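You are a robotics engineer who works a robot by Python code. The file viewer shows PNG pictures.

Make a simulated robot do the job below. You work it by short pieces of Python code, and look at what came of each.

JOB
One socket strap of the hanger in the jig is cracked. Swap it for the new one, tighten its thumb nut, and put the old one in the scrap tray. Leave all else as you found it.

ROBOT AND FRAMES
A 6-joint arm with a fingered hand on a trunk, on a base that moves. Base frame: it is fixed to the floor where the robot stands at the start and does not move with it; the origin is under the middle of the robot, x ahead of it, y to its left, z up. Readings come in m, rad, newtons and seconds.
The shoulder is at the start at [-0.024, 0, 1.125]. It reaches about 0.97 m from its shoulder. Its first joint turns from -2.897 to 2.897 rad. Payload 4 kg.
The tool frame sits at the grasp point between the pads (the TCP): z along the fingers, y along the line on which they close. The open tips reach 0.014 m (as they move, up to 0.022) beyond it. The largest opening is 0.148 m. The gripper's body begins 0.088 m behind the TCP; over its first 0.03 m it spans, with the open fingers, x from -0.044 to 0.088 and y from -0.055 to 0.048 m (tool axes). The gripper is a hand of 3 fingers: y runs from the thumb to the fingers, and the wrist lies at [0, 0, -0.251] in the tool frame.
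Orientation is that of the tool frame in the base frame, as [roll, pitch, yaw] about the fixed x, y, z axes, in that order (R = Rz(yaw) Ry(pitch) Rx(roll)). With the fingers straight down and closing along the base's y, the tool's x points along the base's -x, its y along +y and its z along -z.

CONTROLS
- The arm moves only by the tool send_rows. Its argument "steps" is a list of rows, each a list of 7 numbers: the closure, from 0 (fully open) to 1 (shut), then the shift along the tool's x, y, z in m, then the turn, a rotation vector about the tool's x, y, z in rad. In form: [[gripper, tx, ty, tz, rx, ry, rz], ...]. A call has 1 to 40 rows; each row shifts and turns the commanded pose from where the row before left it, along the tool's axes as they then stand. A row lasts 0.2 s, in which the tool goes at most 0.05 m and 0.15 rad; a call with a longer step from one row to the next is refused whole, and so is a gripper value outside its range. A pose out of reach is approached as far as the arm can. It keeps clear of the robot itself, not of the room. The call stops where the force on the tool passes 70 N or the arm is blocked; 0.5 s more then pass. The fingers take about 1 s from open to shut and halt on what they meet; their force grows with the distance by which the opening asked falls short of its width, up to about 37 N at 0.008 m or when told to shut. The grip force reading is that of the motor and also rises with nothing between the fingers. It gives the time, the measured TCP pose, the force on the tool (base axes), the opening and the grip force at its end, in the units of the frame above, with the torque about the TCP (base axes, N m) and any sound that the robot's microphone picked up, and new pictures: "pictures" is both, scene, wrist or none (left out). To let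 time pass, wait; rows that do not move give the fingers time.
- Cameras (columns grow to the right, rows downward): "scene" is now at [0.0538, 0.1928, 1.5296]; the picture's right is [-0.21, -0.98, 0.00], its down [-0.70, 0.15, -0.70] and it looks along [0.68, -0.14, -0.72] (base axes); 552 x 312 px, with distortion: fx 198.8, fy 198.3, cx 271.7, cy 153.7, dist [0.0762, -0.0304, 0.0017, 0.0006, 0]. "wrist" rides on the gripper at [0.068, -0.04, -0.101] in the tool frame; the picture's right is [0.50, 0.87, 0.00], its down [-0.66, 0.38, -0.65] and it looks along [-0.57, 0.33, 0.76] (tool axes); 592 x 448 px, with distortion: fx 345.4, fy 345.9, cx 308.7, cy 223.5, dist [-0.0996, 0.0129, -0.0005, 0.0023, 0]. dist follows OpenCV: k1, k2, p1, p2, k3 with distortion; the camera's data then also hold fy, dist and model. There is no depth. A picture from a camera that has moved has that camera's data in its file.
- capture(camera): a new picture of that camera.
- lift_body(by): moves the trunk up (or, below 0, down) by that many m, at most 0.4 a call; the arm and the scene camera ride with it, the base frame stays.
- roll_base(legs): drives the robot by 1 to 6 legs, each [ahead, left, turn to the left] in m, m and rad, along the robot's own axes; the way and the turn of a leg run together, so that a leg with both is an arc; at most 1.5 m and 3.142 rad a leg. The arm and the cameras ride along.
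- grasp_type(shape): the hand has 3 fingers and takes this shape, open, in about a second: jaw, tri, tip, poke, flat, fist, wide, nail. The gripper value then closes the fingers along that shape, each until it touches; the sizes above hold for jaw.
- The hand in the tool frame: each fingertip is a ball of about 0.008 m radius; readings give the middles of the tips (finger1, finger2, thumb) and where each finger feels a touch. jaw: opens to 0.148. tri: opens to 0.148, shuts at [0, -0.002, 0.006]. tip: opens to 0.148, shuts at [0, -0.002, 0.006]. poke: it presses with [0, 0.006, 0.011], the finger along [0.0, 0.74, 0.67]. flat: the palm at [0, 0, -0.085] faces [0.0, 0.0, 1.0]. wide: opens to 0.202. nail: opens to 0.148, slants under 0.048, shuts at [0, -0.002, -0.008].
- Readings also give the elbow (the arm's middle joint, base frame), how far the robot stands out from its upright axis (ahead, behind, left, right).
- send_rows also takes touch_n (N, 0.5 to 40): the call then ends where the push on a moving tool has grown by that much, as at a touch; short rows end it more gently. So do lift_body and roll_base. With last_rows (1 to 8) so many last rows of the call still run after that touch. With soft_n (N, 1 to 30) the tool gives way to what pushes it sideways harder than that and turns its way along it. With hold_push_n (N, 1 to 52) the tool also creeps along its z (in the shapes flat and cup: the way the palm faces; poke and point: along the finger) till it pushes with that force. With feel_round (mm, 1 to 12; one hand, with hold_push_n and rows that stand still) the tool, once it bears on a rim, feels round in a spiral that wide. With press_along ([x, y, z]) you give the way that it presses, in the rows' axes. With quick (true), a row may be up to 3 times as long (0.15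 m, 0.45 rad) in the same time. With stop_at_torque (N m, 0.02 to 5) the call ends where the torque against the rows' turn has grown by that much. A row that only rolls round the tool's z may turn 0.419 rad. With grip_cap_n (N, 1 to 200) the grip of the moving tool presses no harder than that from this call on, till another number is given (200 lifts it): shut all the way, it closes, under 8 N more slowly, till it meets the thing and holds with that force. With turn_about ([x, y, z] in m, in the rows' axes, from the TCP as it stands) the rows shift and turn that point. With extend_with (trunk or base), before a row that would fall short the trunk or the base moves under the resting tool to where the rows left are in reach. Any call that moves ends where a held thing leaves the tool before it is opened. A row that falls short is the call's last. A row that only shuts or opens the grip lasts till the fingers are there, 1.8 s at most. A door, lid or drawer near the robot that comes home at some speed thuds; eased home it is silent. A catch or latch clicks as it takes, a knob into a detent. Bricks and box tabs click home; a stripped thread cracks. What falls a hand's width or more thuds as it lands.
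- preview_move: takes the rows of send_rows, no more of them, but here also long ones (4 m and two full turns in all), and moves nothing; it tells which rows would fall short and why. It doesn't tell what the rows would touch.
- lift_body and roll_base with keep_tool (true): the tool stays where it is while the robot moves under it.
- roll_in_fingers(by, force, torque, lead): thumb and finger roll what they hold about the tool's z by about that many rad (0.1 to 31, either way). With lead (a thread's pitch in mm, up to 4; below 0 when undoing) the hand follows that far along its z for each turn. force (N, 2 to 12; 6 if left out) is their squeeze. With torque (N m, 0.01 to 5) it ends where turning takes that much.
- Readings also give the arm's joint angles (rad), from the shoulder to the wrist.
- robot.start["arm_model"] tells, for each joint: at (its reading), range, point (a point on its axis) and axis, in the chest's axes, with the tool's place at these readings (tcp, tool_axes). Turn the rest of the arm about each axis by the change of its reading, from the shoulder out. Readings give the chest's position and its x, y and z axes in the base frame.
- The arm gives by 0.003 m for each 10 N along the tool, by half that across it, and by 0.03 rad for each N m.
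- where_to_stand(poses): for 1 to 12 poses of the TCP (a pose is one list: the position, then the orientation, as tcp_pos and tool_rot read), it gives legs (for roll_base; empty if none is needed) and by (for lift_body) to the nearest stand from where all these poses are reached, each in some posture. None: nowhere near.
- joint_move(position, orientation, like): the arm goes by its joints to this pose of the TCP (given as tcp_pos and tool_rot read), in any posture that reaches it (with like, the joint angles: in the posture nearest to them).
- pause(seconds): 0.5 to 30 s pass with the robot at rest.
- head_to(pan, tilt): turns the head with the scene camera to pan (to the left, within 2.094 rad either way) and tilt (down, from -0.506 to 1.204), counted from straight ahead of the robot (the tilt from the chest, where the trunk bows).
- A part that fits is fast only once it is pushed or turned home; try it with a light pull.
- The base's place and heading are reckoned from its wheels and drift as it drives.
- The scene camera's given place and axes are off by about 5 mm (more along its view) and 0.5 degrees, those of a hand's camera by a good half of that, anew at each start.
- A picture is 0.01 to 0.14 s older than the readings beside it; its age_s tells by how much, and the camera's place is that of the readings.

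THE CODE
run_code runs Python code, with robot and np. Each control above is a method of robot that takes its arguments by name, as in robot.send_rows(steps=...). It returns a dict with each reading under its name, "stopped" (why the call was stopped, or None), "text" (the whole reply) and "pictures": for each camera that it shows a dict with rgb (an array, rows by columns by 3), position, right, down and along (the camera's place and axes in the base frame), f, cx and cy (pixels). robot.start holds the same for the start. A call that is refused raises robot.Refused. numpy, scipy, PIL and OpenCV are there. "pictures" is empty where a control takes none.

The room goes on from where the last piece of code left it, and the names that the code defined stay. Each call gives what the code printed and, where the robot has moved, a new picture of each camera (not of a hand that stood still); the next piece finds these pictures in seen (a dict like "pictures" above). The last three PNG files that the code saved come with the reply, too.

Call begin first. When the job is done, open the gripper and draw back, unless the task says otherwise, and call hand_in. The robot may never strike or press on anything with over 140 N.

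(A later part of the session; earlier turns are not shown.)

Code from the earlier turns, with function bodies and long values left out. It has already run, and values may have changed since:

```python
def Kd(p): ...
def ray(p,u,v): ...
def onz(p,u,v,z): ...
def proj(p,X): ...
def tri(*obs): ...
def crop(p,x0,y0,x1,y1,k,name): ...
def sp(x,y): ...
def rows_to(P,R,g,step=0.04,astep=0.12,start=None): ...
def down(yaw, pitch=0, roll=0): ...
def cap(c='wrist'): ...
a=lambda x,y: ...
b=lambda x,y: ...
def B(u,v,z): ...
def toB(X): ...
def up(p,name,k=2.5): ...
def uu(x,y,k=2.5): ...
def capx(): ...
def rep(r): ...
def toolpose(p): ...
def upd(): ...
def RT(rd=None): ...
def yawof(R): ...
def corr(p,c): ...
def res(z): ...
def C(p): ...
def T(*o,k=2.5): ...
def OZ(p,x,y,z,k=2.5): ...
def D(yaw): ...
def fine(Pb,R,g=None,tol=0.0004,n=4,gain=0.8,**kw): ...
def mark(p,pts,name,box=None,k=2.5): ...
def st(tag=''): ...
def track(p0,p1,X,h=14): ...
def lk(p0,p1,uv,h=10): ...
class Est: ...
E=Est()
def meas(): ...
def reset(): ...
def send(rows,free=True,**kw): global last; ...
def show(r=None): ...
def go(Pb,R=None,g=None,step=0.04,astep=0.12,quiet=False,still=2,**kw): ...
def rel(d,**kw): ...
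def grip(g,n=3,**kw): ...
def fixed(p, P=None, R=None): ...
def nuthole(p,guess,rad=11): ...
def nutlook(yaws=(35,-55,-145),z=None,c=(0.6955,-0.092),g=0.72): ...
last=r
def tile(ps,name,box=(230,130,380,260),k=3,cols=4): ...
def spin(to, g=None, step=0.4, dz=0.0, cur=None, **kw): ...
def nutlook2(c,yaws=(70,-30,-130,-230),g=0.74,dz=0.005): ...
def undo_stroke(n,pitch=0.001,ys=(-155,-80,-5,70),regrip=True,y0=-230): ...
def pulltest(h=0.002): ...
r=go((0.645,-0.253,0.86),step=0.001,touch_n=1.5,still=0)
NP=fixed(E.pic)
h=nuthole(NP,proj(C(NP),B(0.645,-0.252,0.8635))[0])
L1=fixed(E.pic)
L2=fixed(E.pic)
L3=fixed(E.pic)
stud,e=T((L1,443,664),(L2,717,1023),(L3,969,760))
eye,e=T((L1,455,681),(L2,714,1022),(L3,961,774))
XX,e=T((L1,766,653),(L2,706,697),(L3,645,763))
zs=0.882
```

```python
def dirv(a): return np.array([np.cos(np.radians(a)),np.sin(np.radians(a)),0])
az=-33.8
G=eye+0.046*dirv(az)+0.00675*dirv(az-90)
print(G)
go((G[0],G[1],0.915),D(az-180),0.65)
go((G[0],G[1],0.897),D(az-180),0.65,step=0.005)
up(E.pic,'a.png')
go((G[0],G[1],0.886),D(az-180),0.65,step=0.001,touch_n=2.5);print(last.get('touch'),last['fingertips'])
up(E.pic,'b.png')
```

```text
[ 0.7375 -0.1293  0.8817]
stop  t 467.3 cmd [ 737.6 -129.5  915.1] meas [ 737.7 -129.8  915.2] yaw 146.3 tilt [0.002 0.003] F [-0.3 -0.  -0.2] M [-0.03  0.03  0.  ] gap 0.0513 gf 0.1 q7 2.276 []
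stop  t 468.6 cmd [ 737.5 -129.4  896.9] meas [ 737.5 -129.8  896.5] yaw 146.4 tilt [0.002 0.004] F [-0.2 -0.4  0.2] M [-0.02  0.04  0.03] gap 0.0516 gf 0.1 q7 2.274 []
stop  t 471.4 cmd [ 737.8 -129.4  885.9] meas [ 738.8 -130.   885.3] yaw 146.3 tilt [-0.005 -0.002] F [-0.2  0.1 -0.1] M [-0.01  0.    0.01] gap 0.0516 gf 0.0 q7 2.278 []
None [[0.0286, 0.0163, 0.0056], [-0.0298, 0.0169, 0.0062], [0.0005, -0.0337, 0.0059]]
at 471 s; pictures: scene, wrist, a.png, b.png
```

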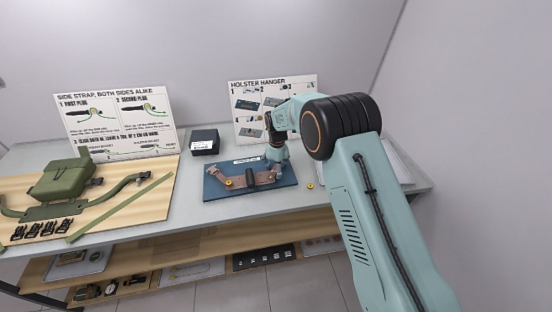

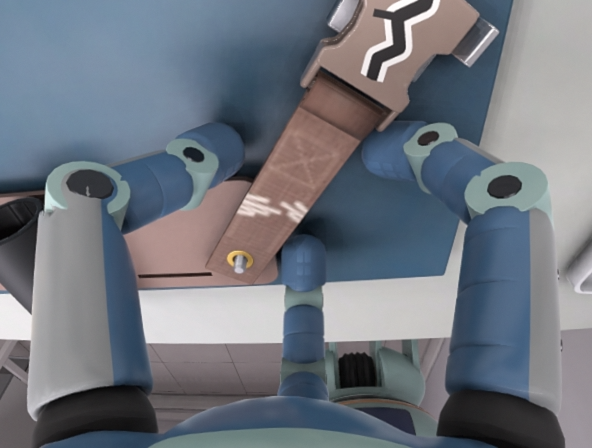

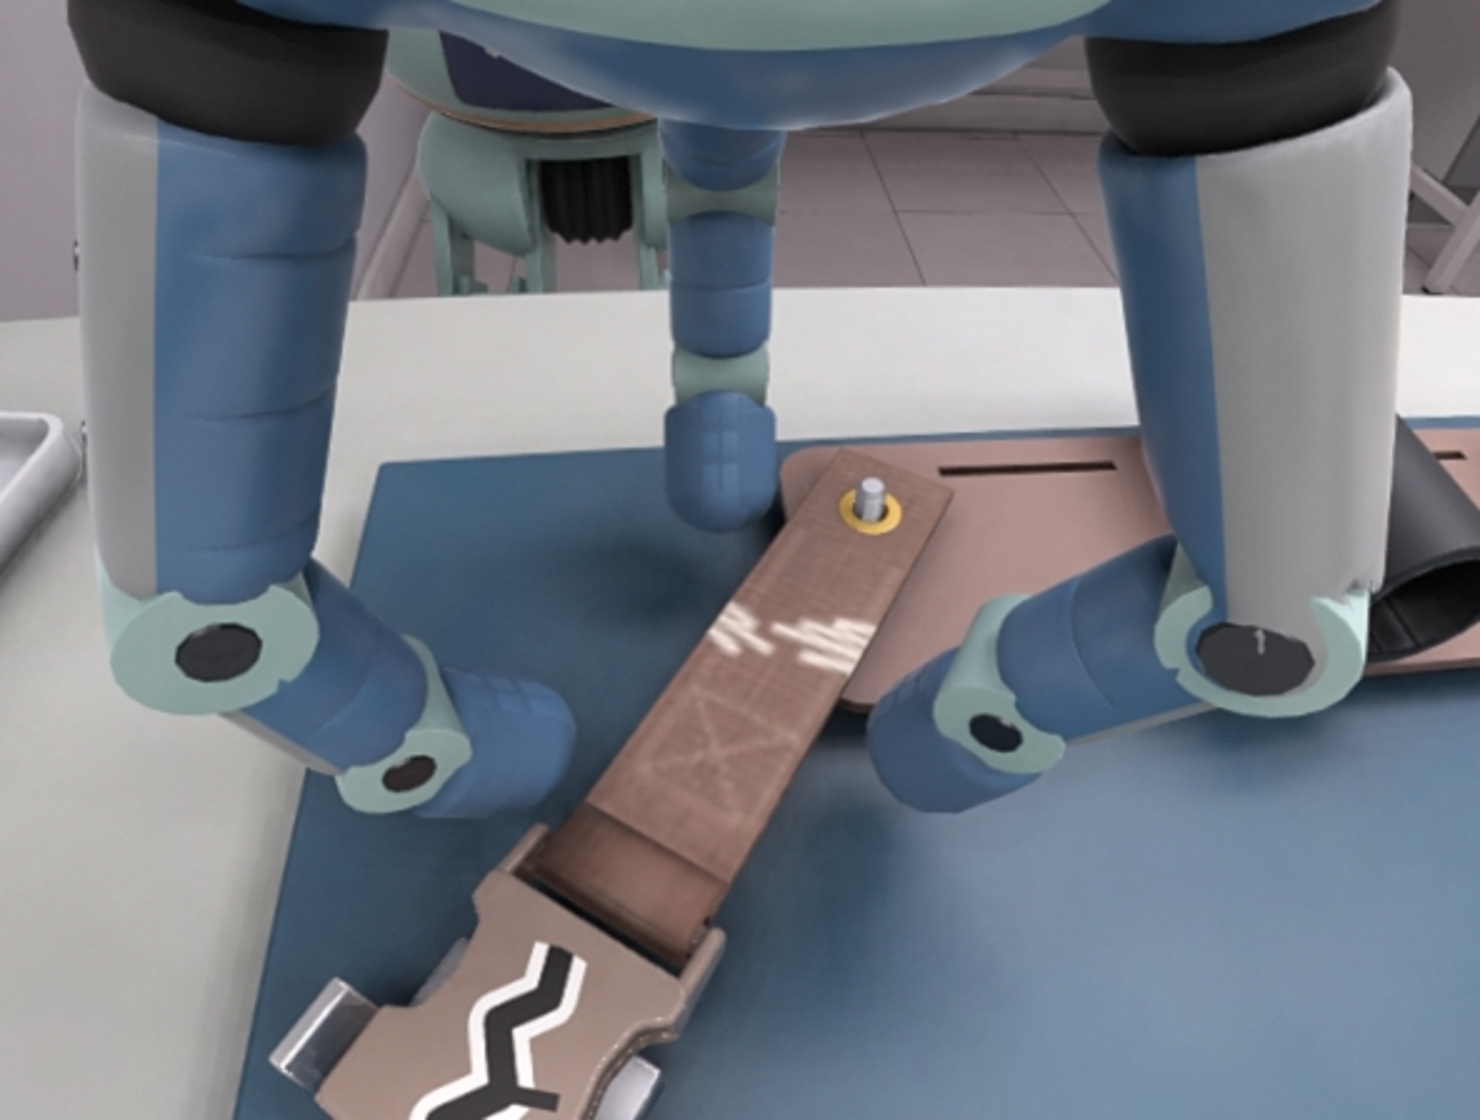

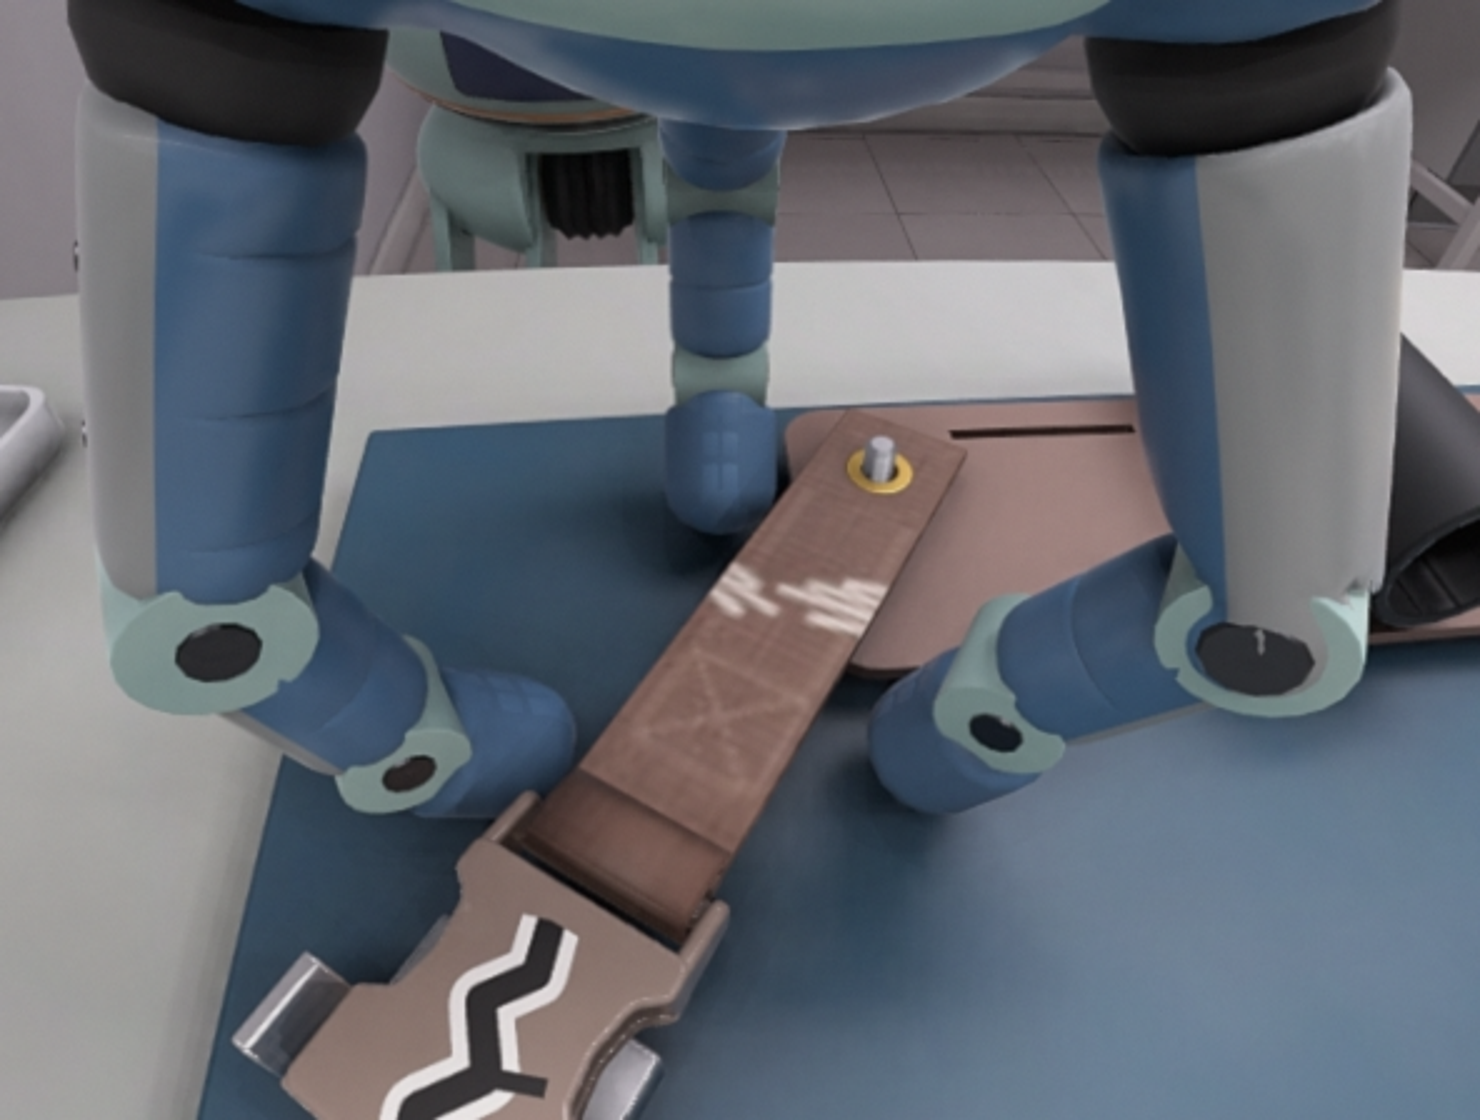

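```python
ps=[E.pic]
grip(1.0,n=1,grip_cap_n=5,free=False);print(last['fingertips'],last.get('touch'));ps.append(E.pic)
grip(1.0,n=5,free=False);print(last['fingertips'],last.get('touch'));ps.append(E.pic)
tile(ps,'a.png',box=(150,0,470,320),k=1.9,cols=3)
```

```text
stop  t 472.7 cmd [ 737.8 -129.4  885.9] meas [ 739.1 -130.1  885.5] yaw 146.3 tilt [-0.004 -0.002] F [-0.  -0.   0.2] M [-0.02  0.01 -0.08] gap 0.0311 gf 0.0 q7 2.278 []
[[0.019, 0.0118, 0.007], [-0.0221, 0.0138, 0.0064], [0.0002, -0.0263, 0.0055]] [[0.0191, 0.0063, 0.0059], None, [0.0, -0.0187, 0.006]]
stop  t 474.2 cmd [ 737.8 -129.4  885.9] meas [ 739.1 -129.7  885.4] yaw 146.3 tilt [-0.004 -0.002] F [-0.4 -1.3 -0.1] M [-0.03 -0.    0.05] gap 0.0204 gf 0.0 q7 2.278 []
[[0.0014, 0.0008, 0.0026], [-0.0147, 0.0094, 0.0046], [0.0, -0.0187, 0.0052]] None
at 474 s; pictures: scene, wrist, a.png
```

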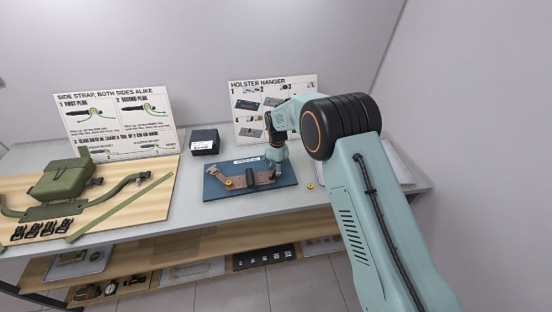

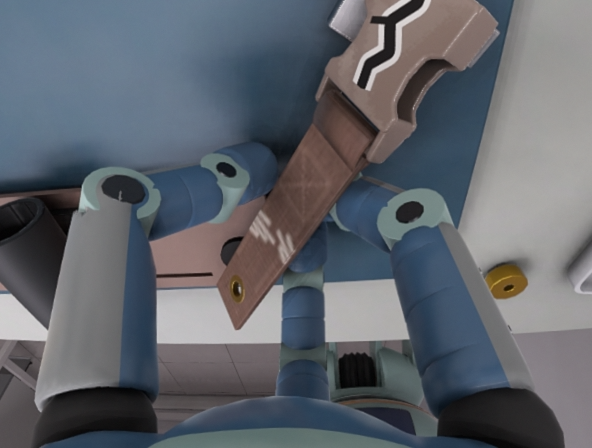

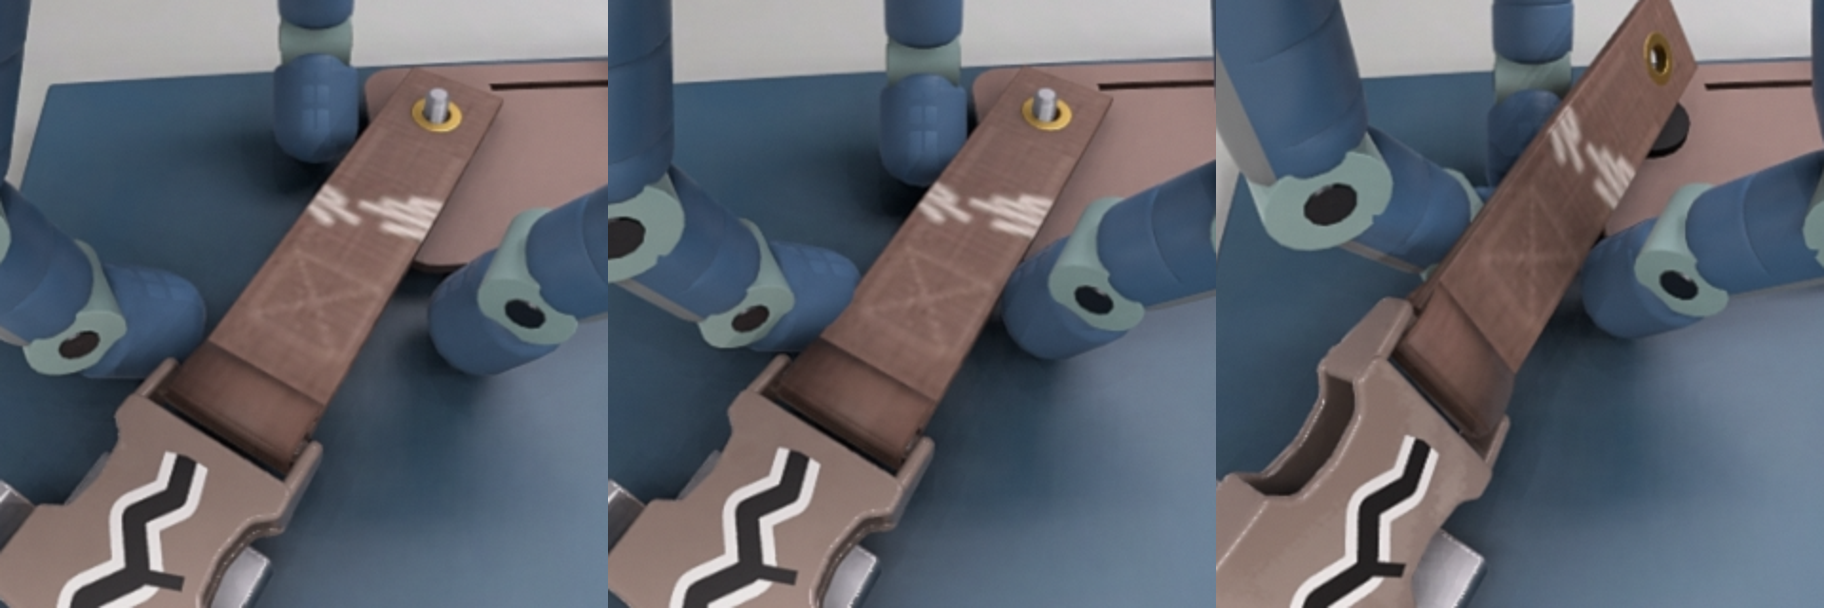

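```python
ps=[E.pic]
for g in (0.82,0.78,0.74,0.70,0.65):
    grip(g,n=2,free=False);print(last['fingertips'],last.get('touch'));ps.append(E.pic)
tile(ps,'a.png',box=(150,0,500,350),k=1.7,cols=3)
```

```text
stop  t 475.0 cmd [ 737.8 -129.4  885.9] meas [ 739.  -129.9  885.4] yaw 146.3 tilt [-0.005 -0.002] F [-0.   0.3  0.2] M [ 0.02 -0.01  0.02] gap 0.0273 gf 0.1 q7 2.278 []
[[0.0185, 0.0115, 0.0059], [-0.0196, 0.0111, 0.0065], [-0.0003, -0.0219, 0.0053]] None
stop  t 475.8 cmd [ 737.8 -129.4  885.9] meas [ 739.  -129.8  885.4] yaw 146.3 tilt [-0.004 -0.002] F [ 0.2  0.3 -0.1] M [ 0.02 -0.01 -0.01] gap 0.0326 gf 0.0 q7 2.278 []
[[0.0206, 0.0117, 0.0061], [-0.0208, 0.0119, 0.0058], [0.0004, -0.0244, 0.0057]] None
stop  t 476.6 cmd [ 737.8 -129.4  885.9] meas [ 739.  -129.9  885.4] yaw 146.3 tilt [-0.004 -0.002] F [-0.2  0.1  0. ] M [0.   0.   0.02] gap 0.0386 gf 0.1 q7 2.278 []
[[0.024, 0.014, 0.0053], [-0.0239, 0.0146, 0.0057], [-0.0006, -0.0263, 0.0058]] None
stop  t 477.4 cmd [ 737.8 -129.4  885.9] meas [ 739.  -129.8  885.4] yaw 146.3 tilt [-0.004 -0.002] F [-0.2  0.1  0.3] M [ 0.03 -0.02 -0.01] gap 0.0443 gf 0.1 q7 2.278 []
[[0.0258, 0.0152, 0.0057], [-0.026, 0.0155, 0.0066], [-0.0005, -0.0306, 0.0062]] None
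stop  t 478.2 cmd [ 737.8 -129.4  885.9] meas [ 739.  -129.8  885.4] yaw 146.3 tilt [-0.004 -0.002] F [-0.2  0.2  0. ] M [ 0.02  0.01 -0.01] gap 0.0514 gf 0.1 q7 2.278 []
[[0.0285, 0.0173, 0.006], [-0.0285, 0.0181, 0.0063], [-0.0004, -0.0341, 0.0057]] None
at 478 s; pictures: scene, wrist, a.png
```

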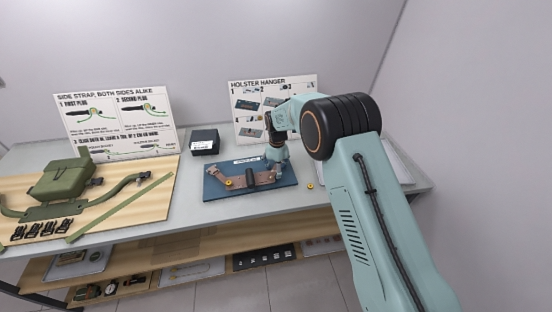

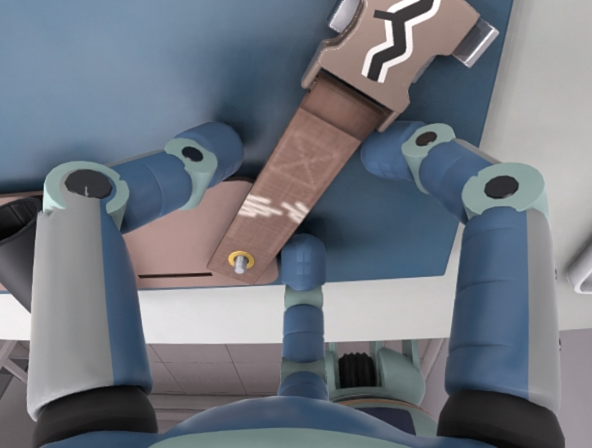

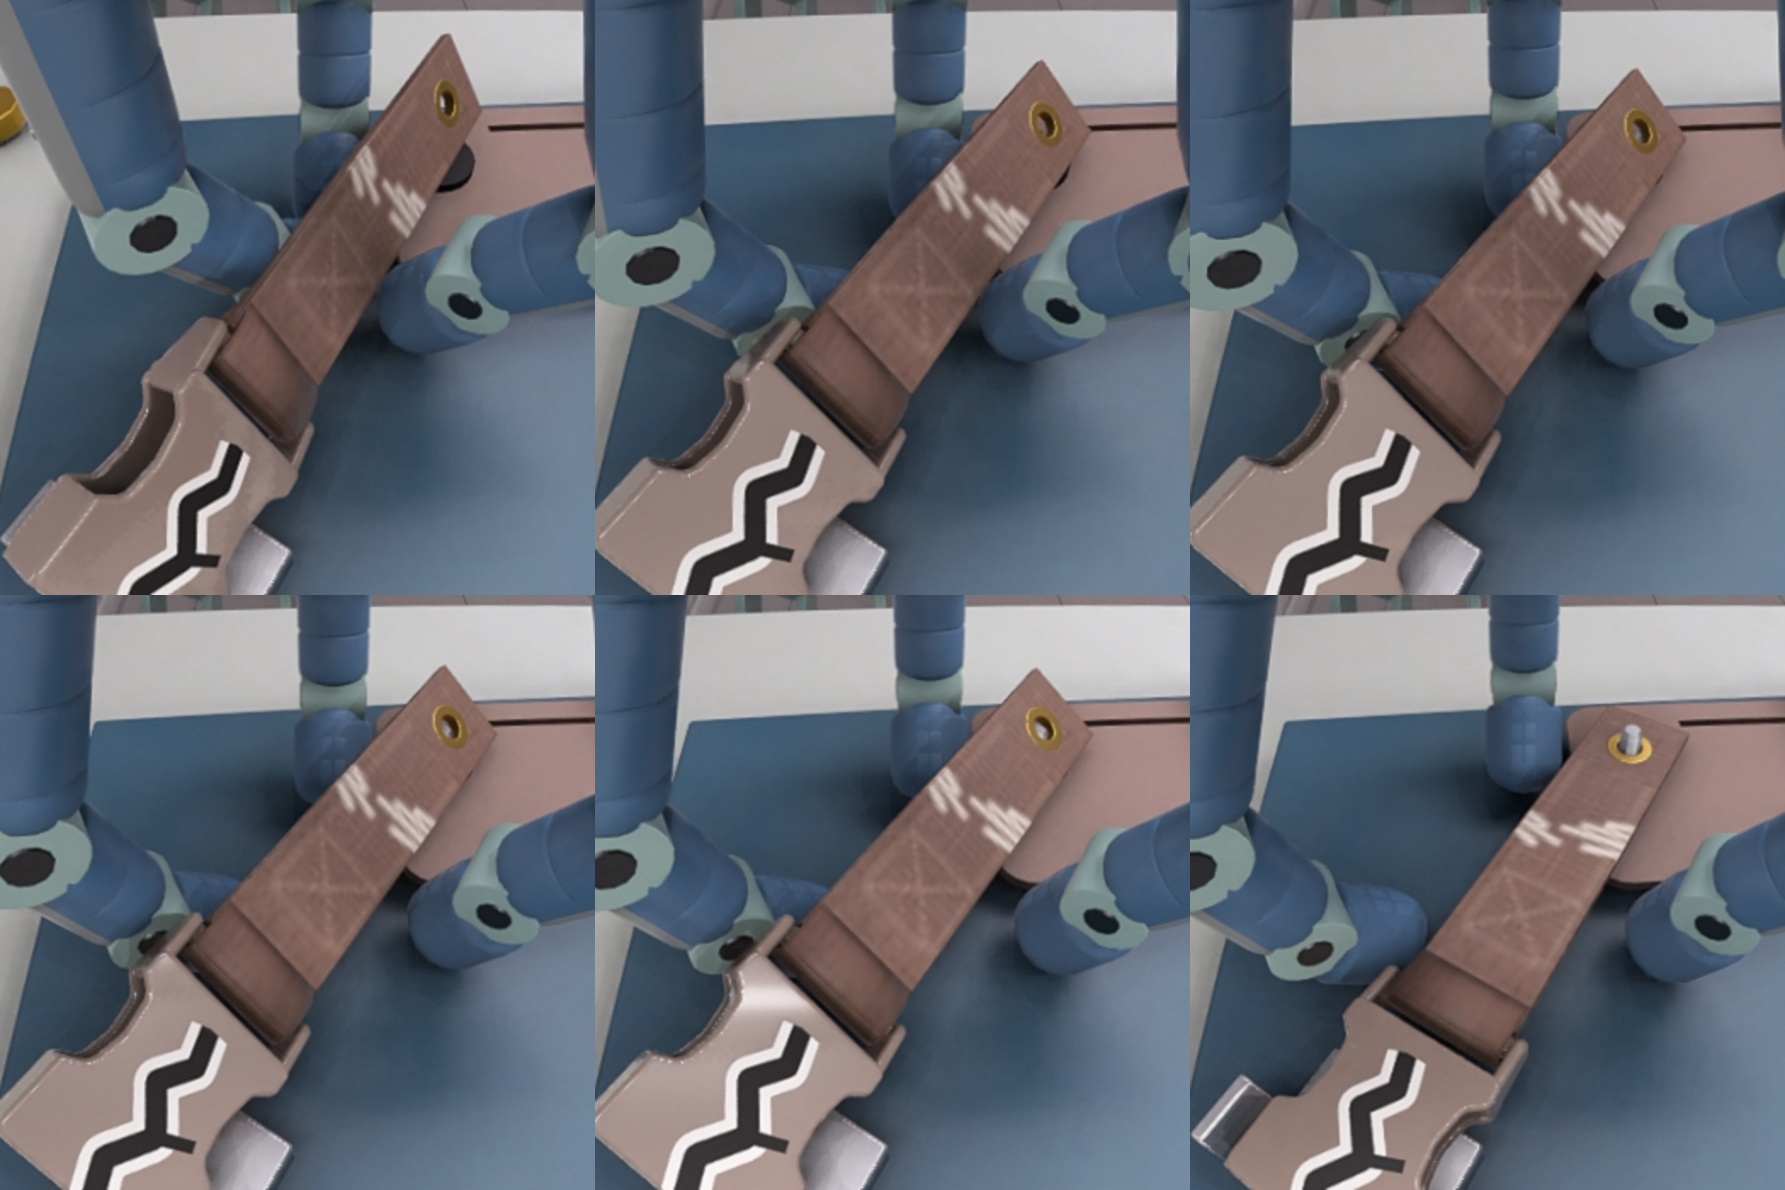

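```python
grip(0.62,n=2)
rel((0,0,0.03),step=0.005)
G=eye+0.106*dirv(az)
spin(-64,step=0.3)
go((G[0],G[1],0.912),D(az-30),0.62,step=0.02)
O1=fixed(E.pic)
mark(O1,[B(*(eye+0.1257*dirv(az)+[0,0,0.0045])),B(*(eye+0.0765*dirv(az)+0.01225*dirv(az+90))),B(*(eye+0.0765*dirv(az)-0.01225*dirv(az+90))),B(*XX)],'a.png')
```

```text
stop  t 479.0 cmd [ 737.8 -129.4  885.9] meas [ 739.  -129.8  885.4] yaw 146.3 tilt [-0.004 -0.002] F [ 0.2 -0.2 -0. ] M [ 0.01 -0.02 -0.01] gap 0.0553 gf 0.0 q7 2.278 []
stop  t 480.9 cmd [ 737.8 -129.1  915.7] meas [ 737.8 -127.8  915. ] yaw 146.3 tilt [-0.005 -0.003] F [ 0.1 -0.7  0.4] M [-0.01 -0.01  0.02] gap 0.0553 gf 0.0 q7 2.279 []
stop  t 484.6 cmd [ 791.2 -157.   912. ] meas [ 791.4 -156.8  911.9] yaw -63.9 tilt [-0.002  0.001] F [ 0.4 -0.1  0.2] M [0.   0.01 0.02] gap 0.0553 gf 0.1 q7 -0.393 []
at 485 s; pictures: scene, wrist, a.png
```

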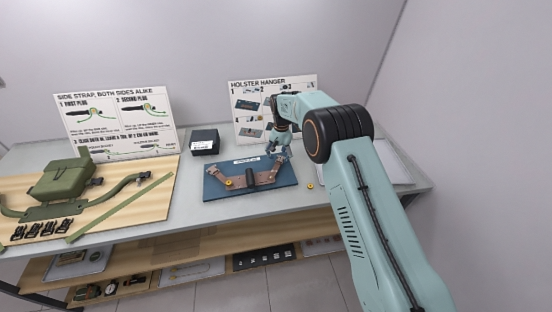

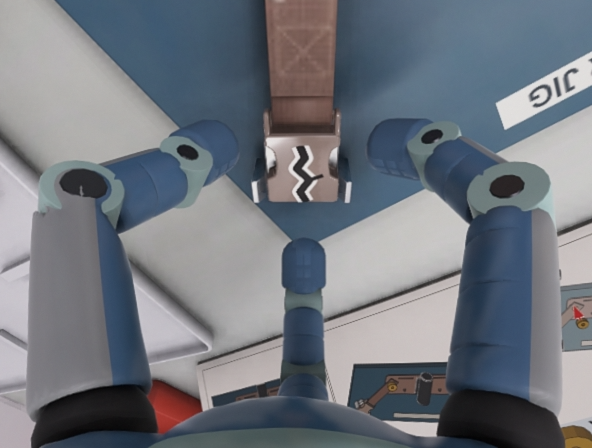

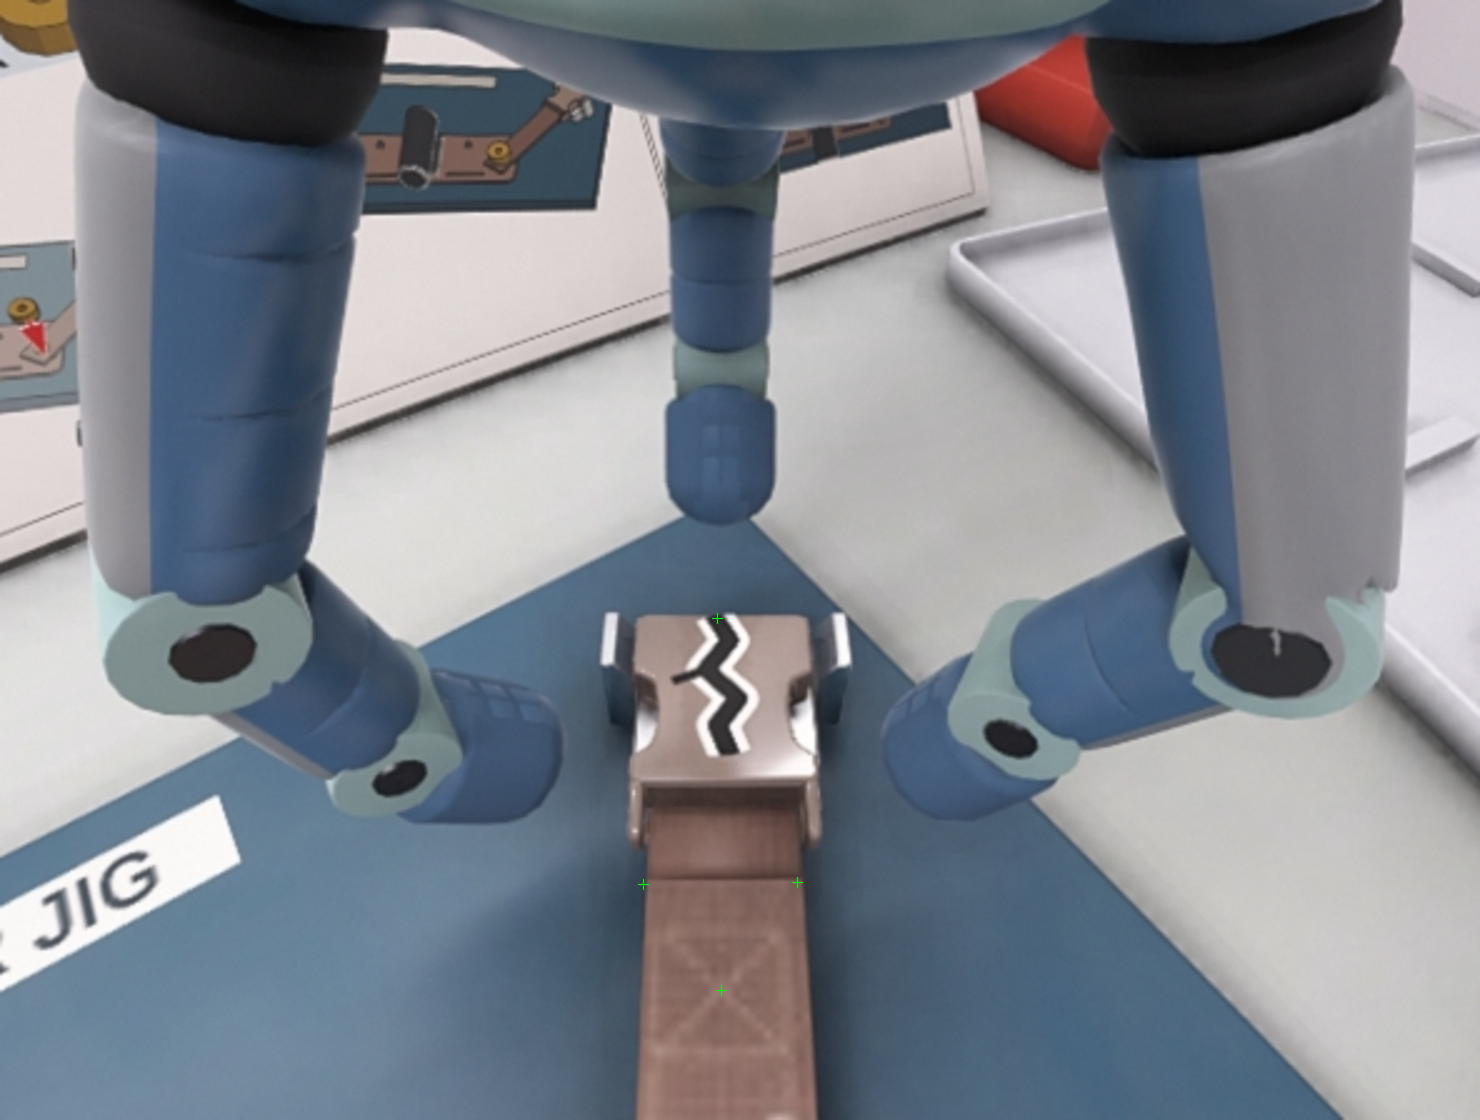

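```python
G=eye+0.106*dirv(az)+0.0006*dirv(az-90)
go((G[0],G[1],0.897),D(az-30),0.62,step=0.005,quiet=True)
REF1=fixed(E.pic)
go((G[0],G[1],0.8865),D(az-30),0.62,step=0.001,touch_n=2.5);print(last.get('touch'))
REF0=fixed(E.pic);ps=[E.pic]
if not last['stopped']:
    grip(1.0,n=1,grip_cap_n=5,free=False);print(last['fingertips'],last.get('touch'));ps.append(E.pic)
    grip(1.0,n=3,free=False);print(last['fingertips'],last.get('touch'));ps.append(E.pic)
tile(ps,'a.png',box=(170,0,440,320),k=2.2,cols=3)
```

```text
stop  t 488.4 cmd [ 790.7 -157.4  886.3] meas [ 790.4 -157.   885.7] yaw -63.9 tilt [-0.    -0.001] F [-0.1  0.2 -0.3] M [0.   0.05 0.  ] gap 0.0553 gf 0.0 q7 -0.391 []
None
stop  t 489.7 cmd [ 790.7 -157.4  886.3] meas [ 790.5 -157.   886. ] yaw -63.9 tilt [ 0.    -0.001] F [ 0.2 -0.1  0.4] M [0.01 0.01 0.  ] gap 0.0371 gf 5.5 q7 -0.391 []
[[0.022, 0.0128, 0.0063], [-0.0229, 0.0132, 0.0061], [0.0004, -0.0262, 0.0062]] [[0.0181, 0.0076, 0.0068], [-0.0188, 0.012, 0.0073], [0.0029, -0.0206, 0.0057]]
stop  t 490.4 cmd [ 790.7 -157.4  886.3] meas [ 790.4 -157.   885.9] yaw -63.9 tilt [ 0.    -0.001] F [-0.1  0.4  0.7] M [-0.03 -0.01  0.01] gap 0.0363 gf 4.7 q7 -0.391 []
[[0.022, 0.0128, 0.0063], [-0.0229, 0.0132, 0.0061], [0.0004, -0.0262, 0.0062]] [[0.0179, 0.0071, 0.0057], [-0.0193, 0.0116, 0.0084], [0.0024, -0.0207, 0.0076]]
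at 490 s; pictures: scene, wrist, a.png
```

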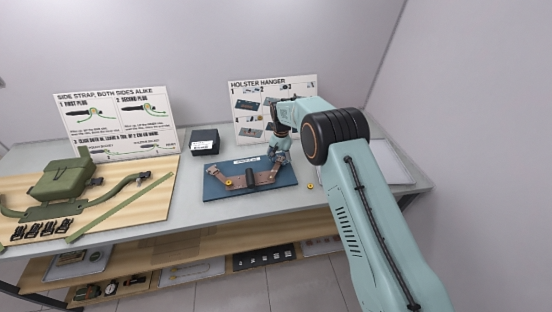

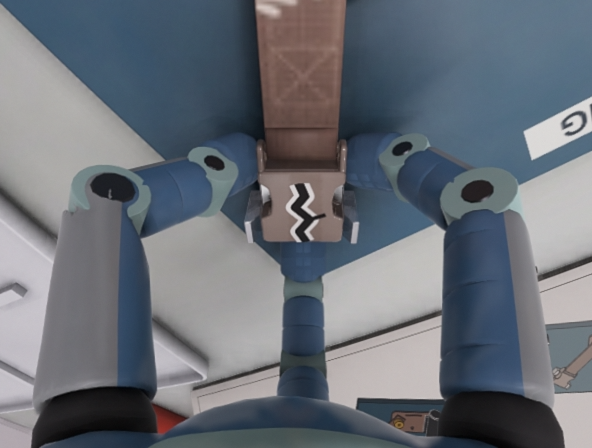

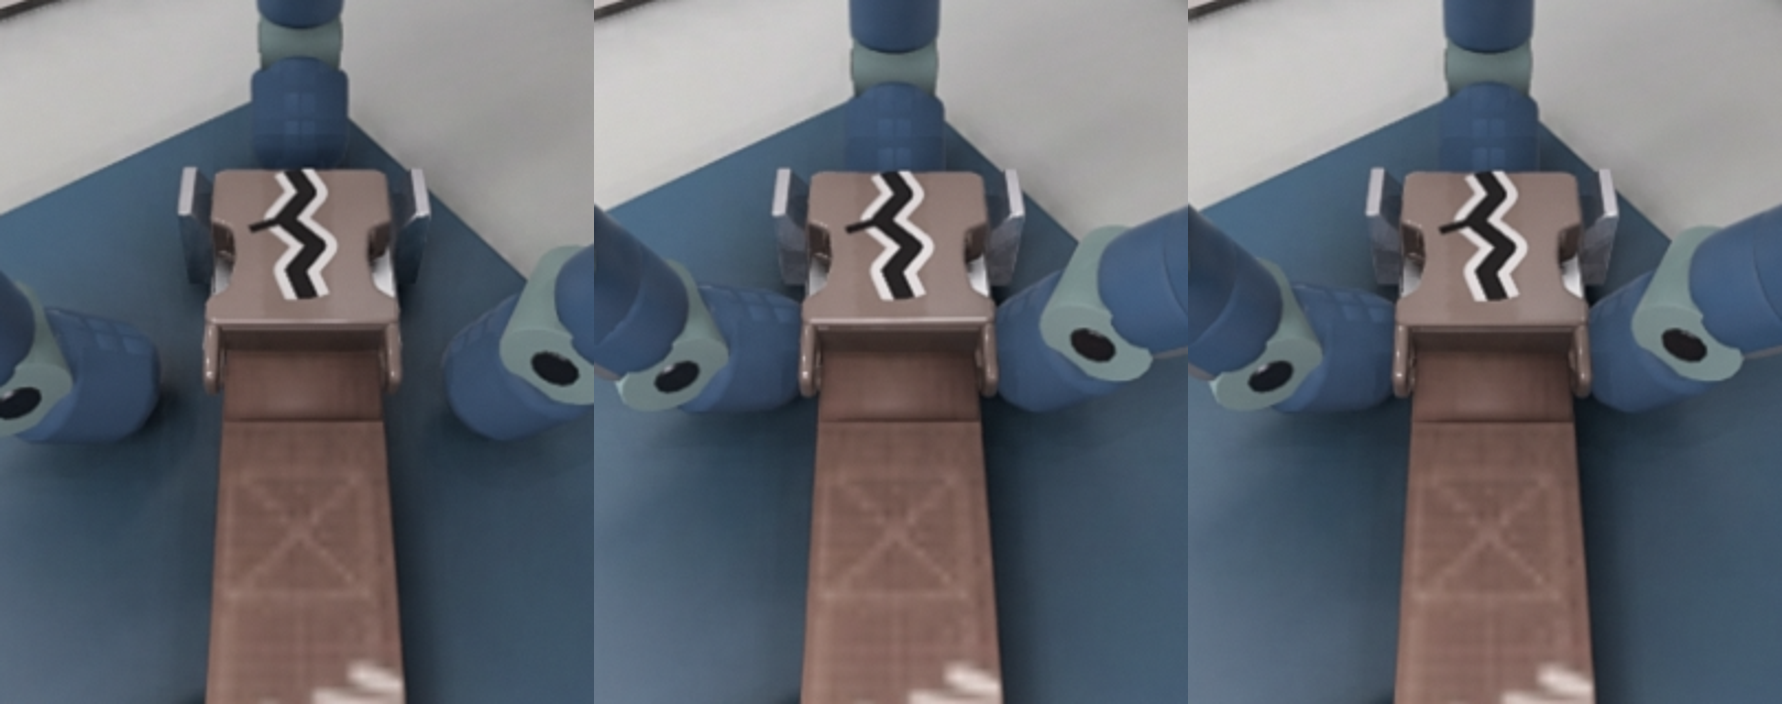

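```python
LIFT=[fixed(E.pic)]
for i in range(5):
    r=rel((0,0,0.003),step=0.001);LIFT.append(fixed(E.pic))
    if r['stopped'] or r['mean force'][2]<-1.5: break
print(last['fingertips'],last.get('touch'))
tile(LIFT,'a.png',box=(170,0,440,320),k=1.8,cols=3)
crop(cap('scene'),220,130,320,200,10,'b.png')
```

```text
stop  t 491.7 cmd [ 790.8 -157.3  889.3] meas [ 791.2 -156.4  889.1] yaw -63.9 tilt [-0.     0.001] F [-0.4  0.3 -0.2] M [ 0.02 -0.03 -0.01] gap 0.0364 gf 5.2 q7 -0.391 []
stop  t 493.0 cmd [ 790.7 -157.2  892.1] meas [ 790.3 -157.   891.1] yaw -63.6 tilt [-0.001  0.001] F [ 0.  -0.3  0.3] M [ 0.   -0.03 -0.01] gap 0.036 gf 4.6 q7 -0.4 []
stop  t 494.3 cmd [ 790.8 -157.4  895. ] meas [ 791.2 -158.4  894.1] yaw -63.5 tilt [-0.001 -0.001] F [-0.4 -0.3  0.3] M [-0.01 -0.02 -0.01] gap 0.036 gf 5.3 q7 -0.403 []
stop  t 495.6 cmd [ 791.  -157.4  898. ] meas [ 792.8 -157.5  897.7] yaw -63.6 tilt [-0.    -0.002] F [-0.1 -0.1 -0. ] M [-0.03 -0.01 -0.01] gap 0.0381 gf 5.2 q7 -0.401 []
stop  t 496.9 cmd [ 790.9 -157.4  900.9] meas [ 789.7 -157.8  900.3] yaw -63.5 tilt [-0.002 -0.001] F [ 0.2 -0.1  0.4] M [ 0.04 -0.03  0.  ] gap 0.0381 gf 5.0 q7 -0.401 []
[[0.0223, 0.0119, 0.0055], [-0.023, 0.0127, 0.0054], [-0.0002, -0.0249, 0.0048]] [[0.0194, 0.0068, 0.0061], [-0.0183, 0.0099, 0.0069], [0.0032, -0.0193, 0.0063]]
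at 497 s; pictures: scene, wrist, a.png, b.png
```

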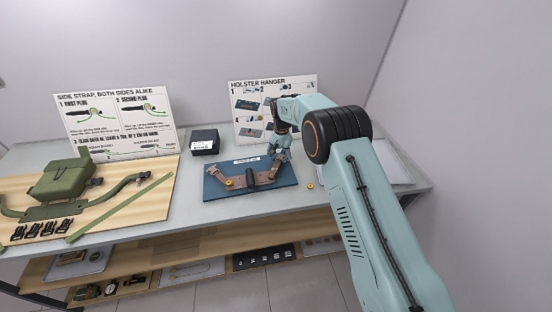

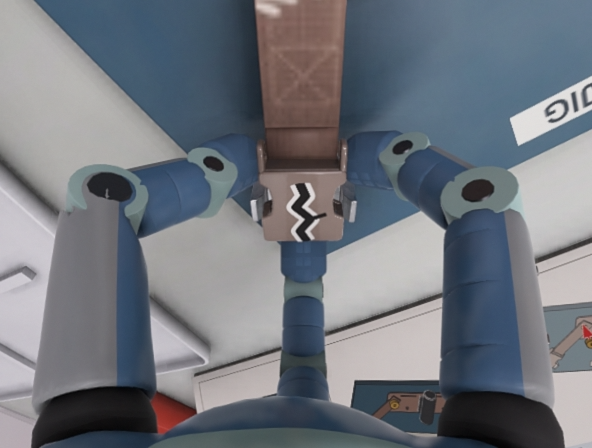

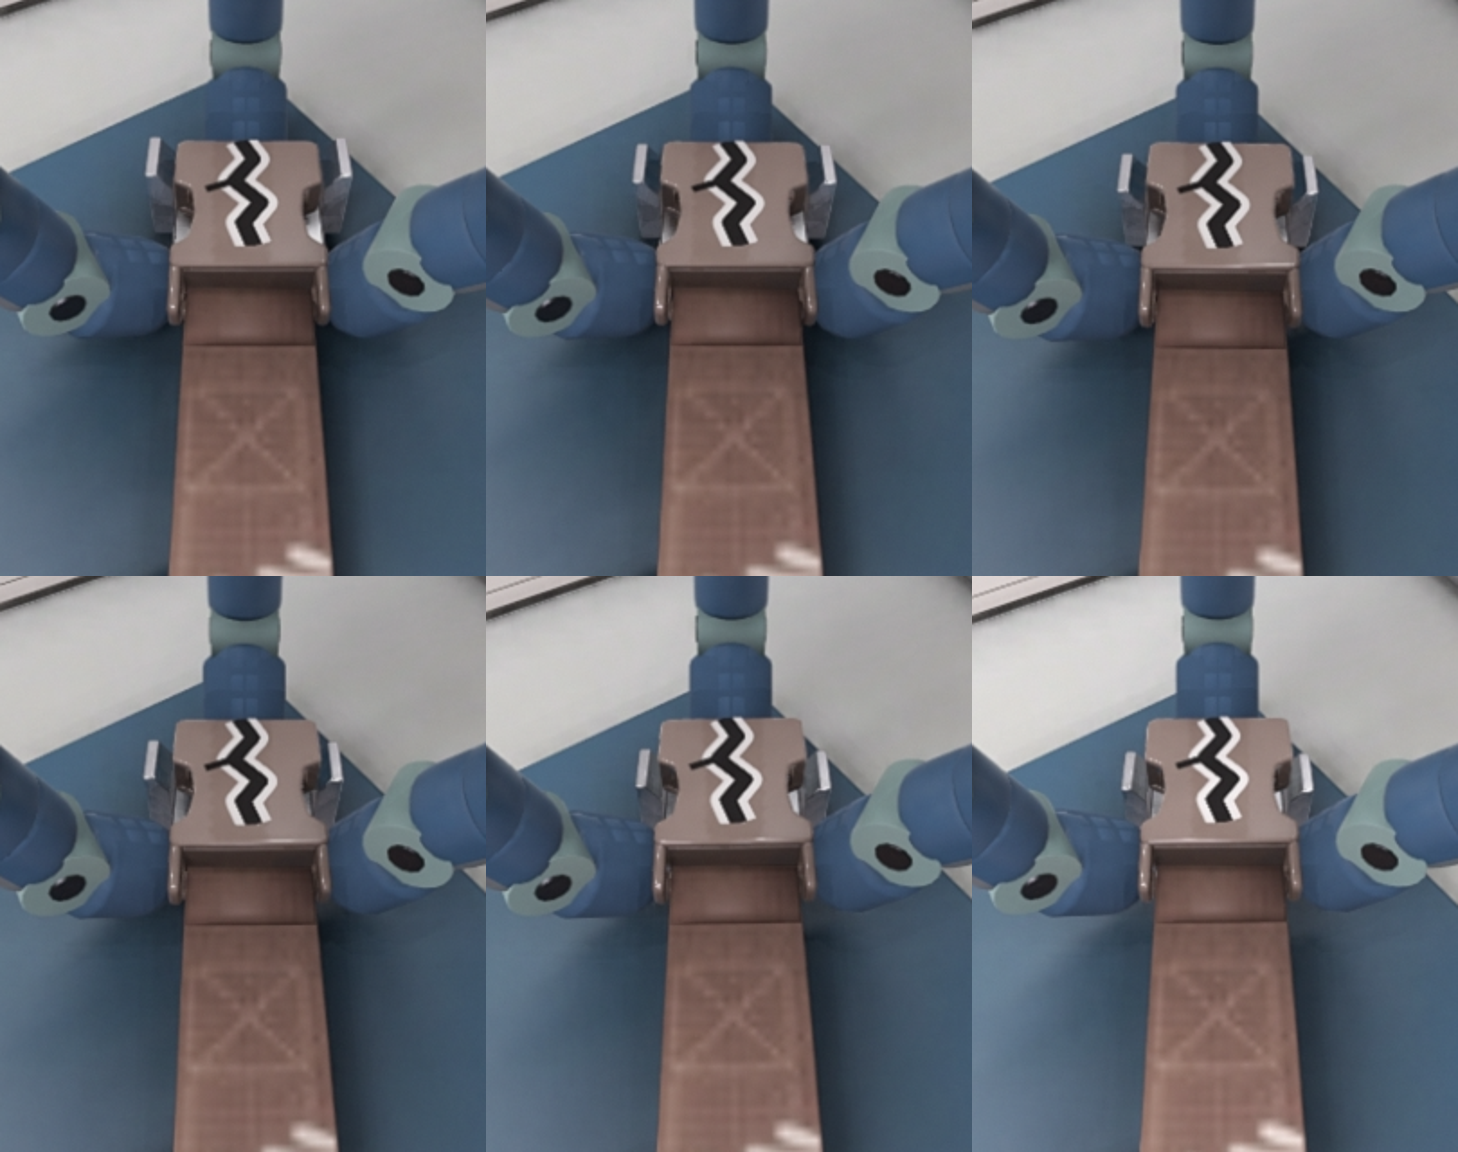

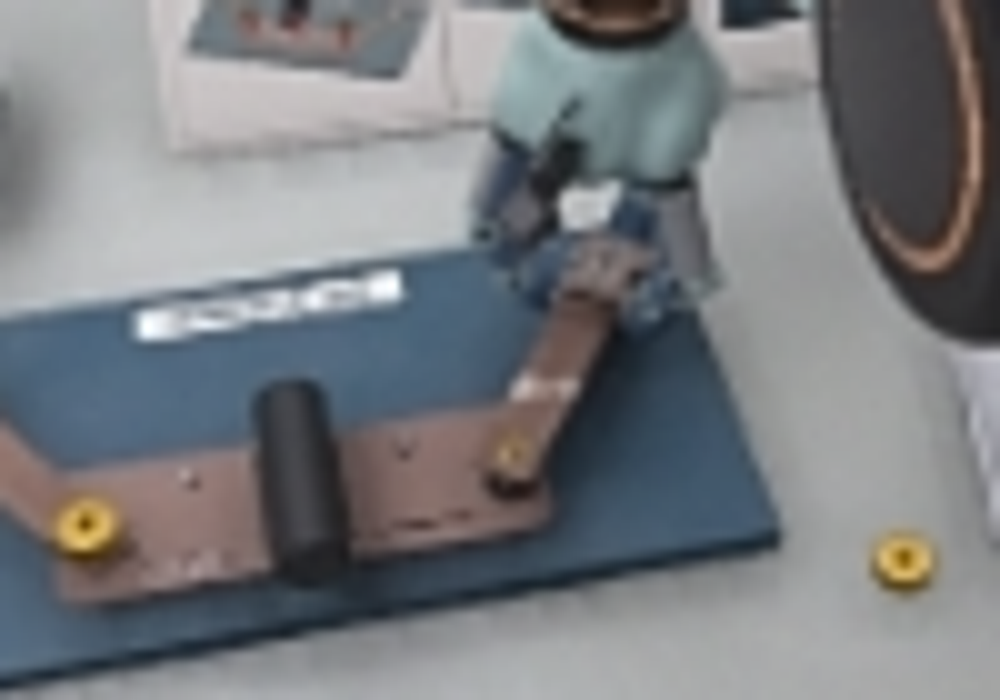

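```python
rel((0,0,0.025),step=0.005)
print(robot.preview_move(steps=rows_to(B(0.825,-0.262,0.866),D(-30),1,start=(E.P,E.R)))['text'])
go((0.825,-0.262,0.925),D(-30),step=0.015,astep=0.07)
go((0.825,-0.262,0.876),D(-30),step=0.008)
up(E.pic,'a.png');print(last['joint angles'],last['chest position'])
```

```text
stop  t 498.6 cmd [ 790.7 -157.5  925.9] meas [ 789.4 -158.2  925.8] yaw -63.4 tilt [0.001 0.002] F [-0.5 -0.   0.1] M [ 0.01 -0.02  0.  ] gap 0.0381 gf 4.8 q7 -0.403 []
every row is in reach
fingertips at the last pose, as now bent (base frame): [[0.846, -0.028, 0.859], [0.89, -0.039, 0.86], [0.858, -0.07, 0.861]]
stop  t 501.0 cmd [ 824.6 -262.1  925.3] meas [ 823.7 -262.3  925.9] yaw -30.2 tilt [-0.003 -0.   ] F [ 0.4 -0.6  0.2] M [-0.01 -0.02  0.  ] gap 0.0367 gf 4.6 q7 -1.145 []
stop  t 502.8 cmd [ 825.  -262.5  875.7] meas [ 825.  -263.9  874.7] yaw -30.2 tilt [ 0.    -0.002] F [-0.   0.1 -0.7] M [-0.01 -0.01  0.01] gap 0.0364 gf 4.8 q7 -1.145 []
[0.11, 1.073, 0.0, 0.763, 0.014, 1.175, -1.145] [0.1478, -0.1642, 1.129]
at 503 s; pictures: scene, wrist, a.png
```

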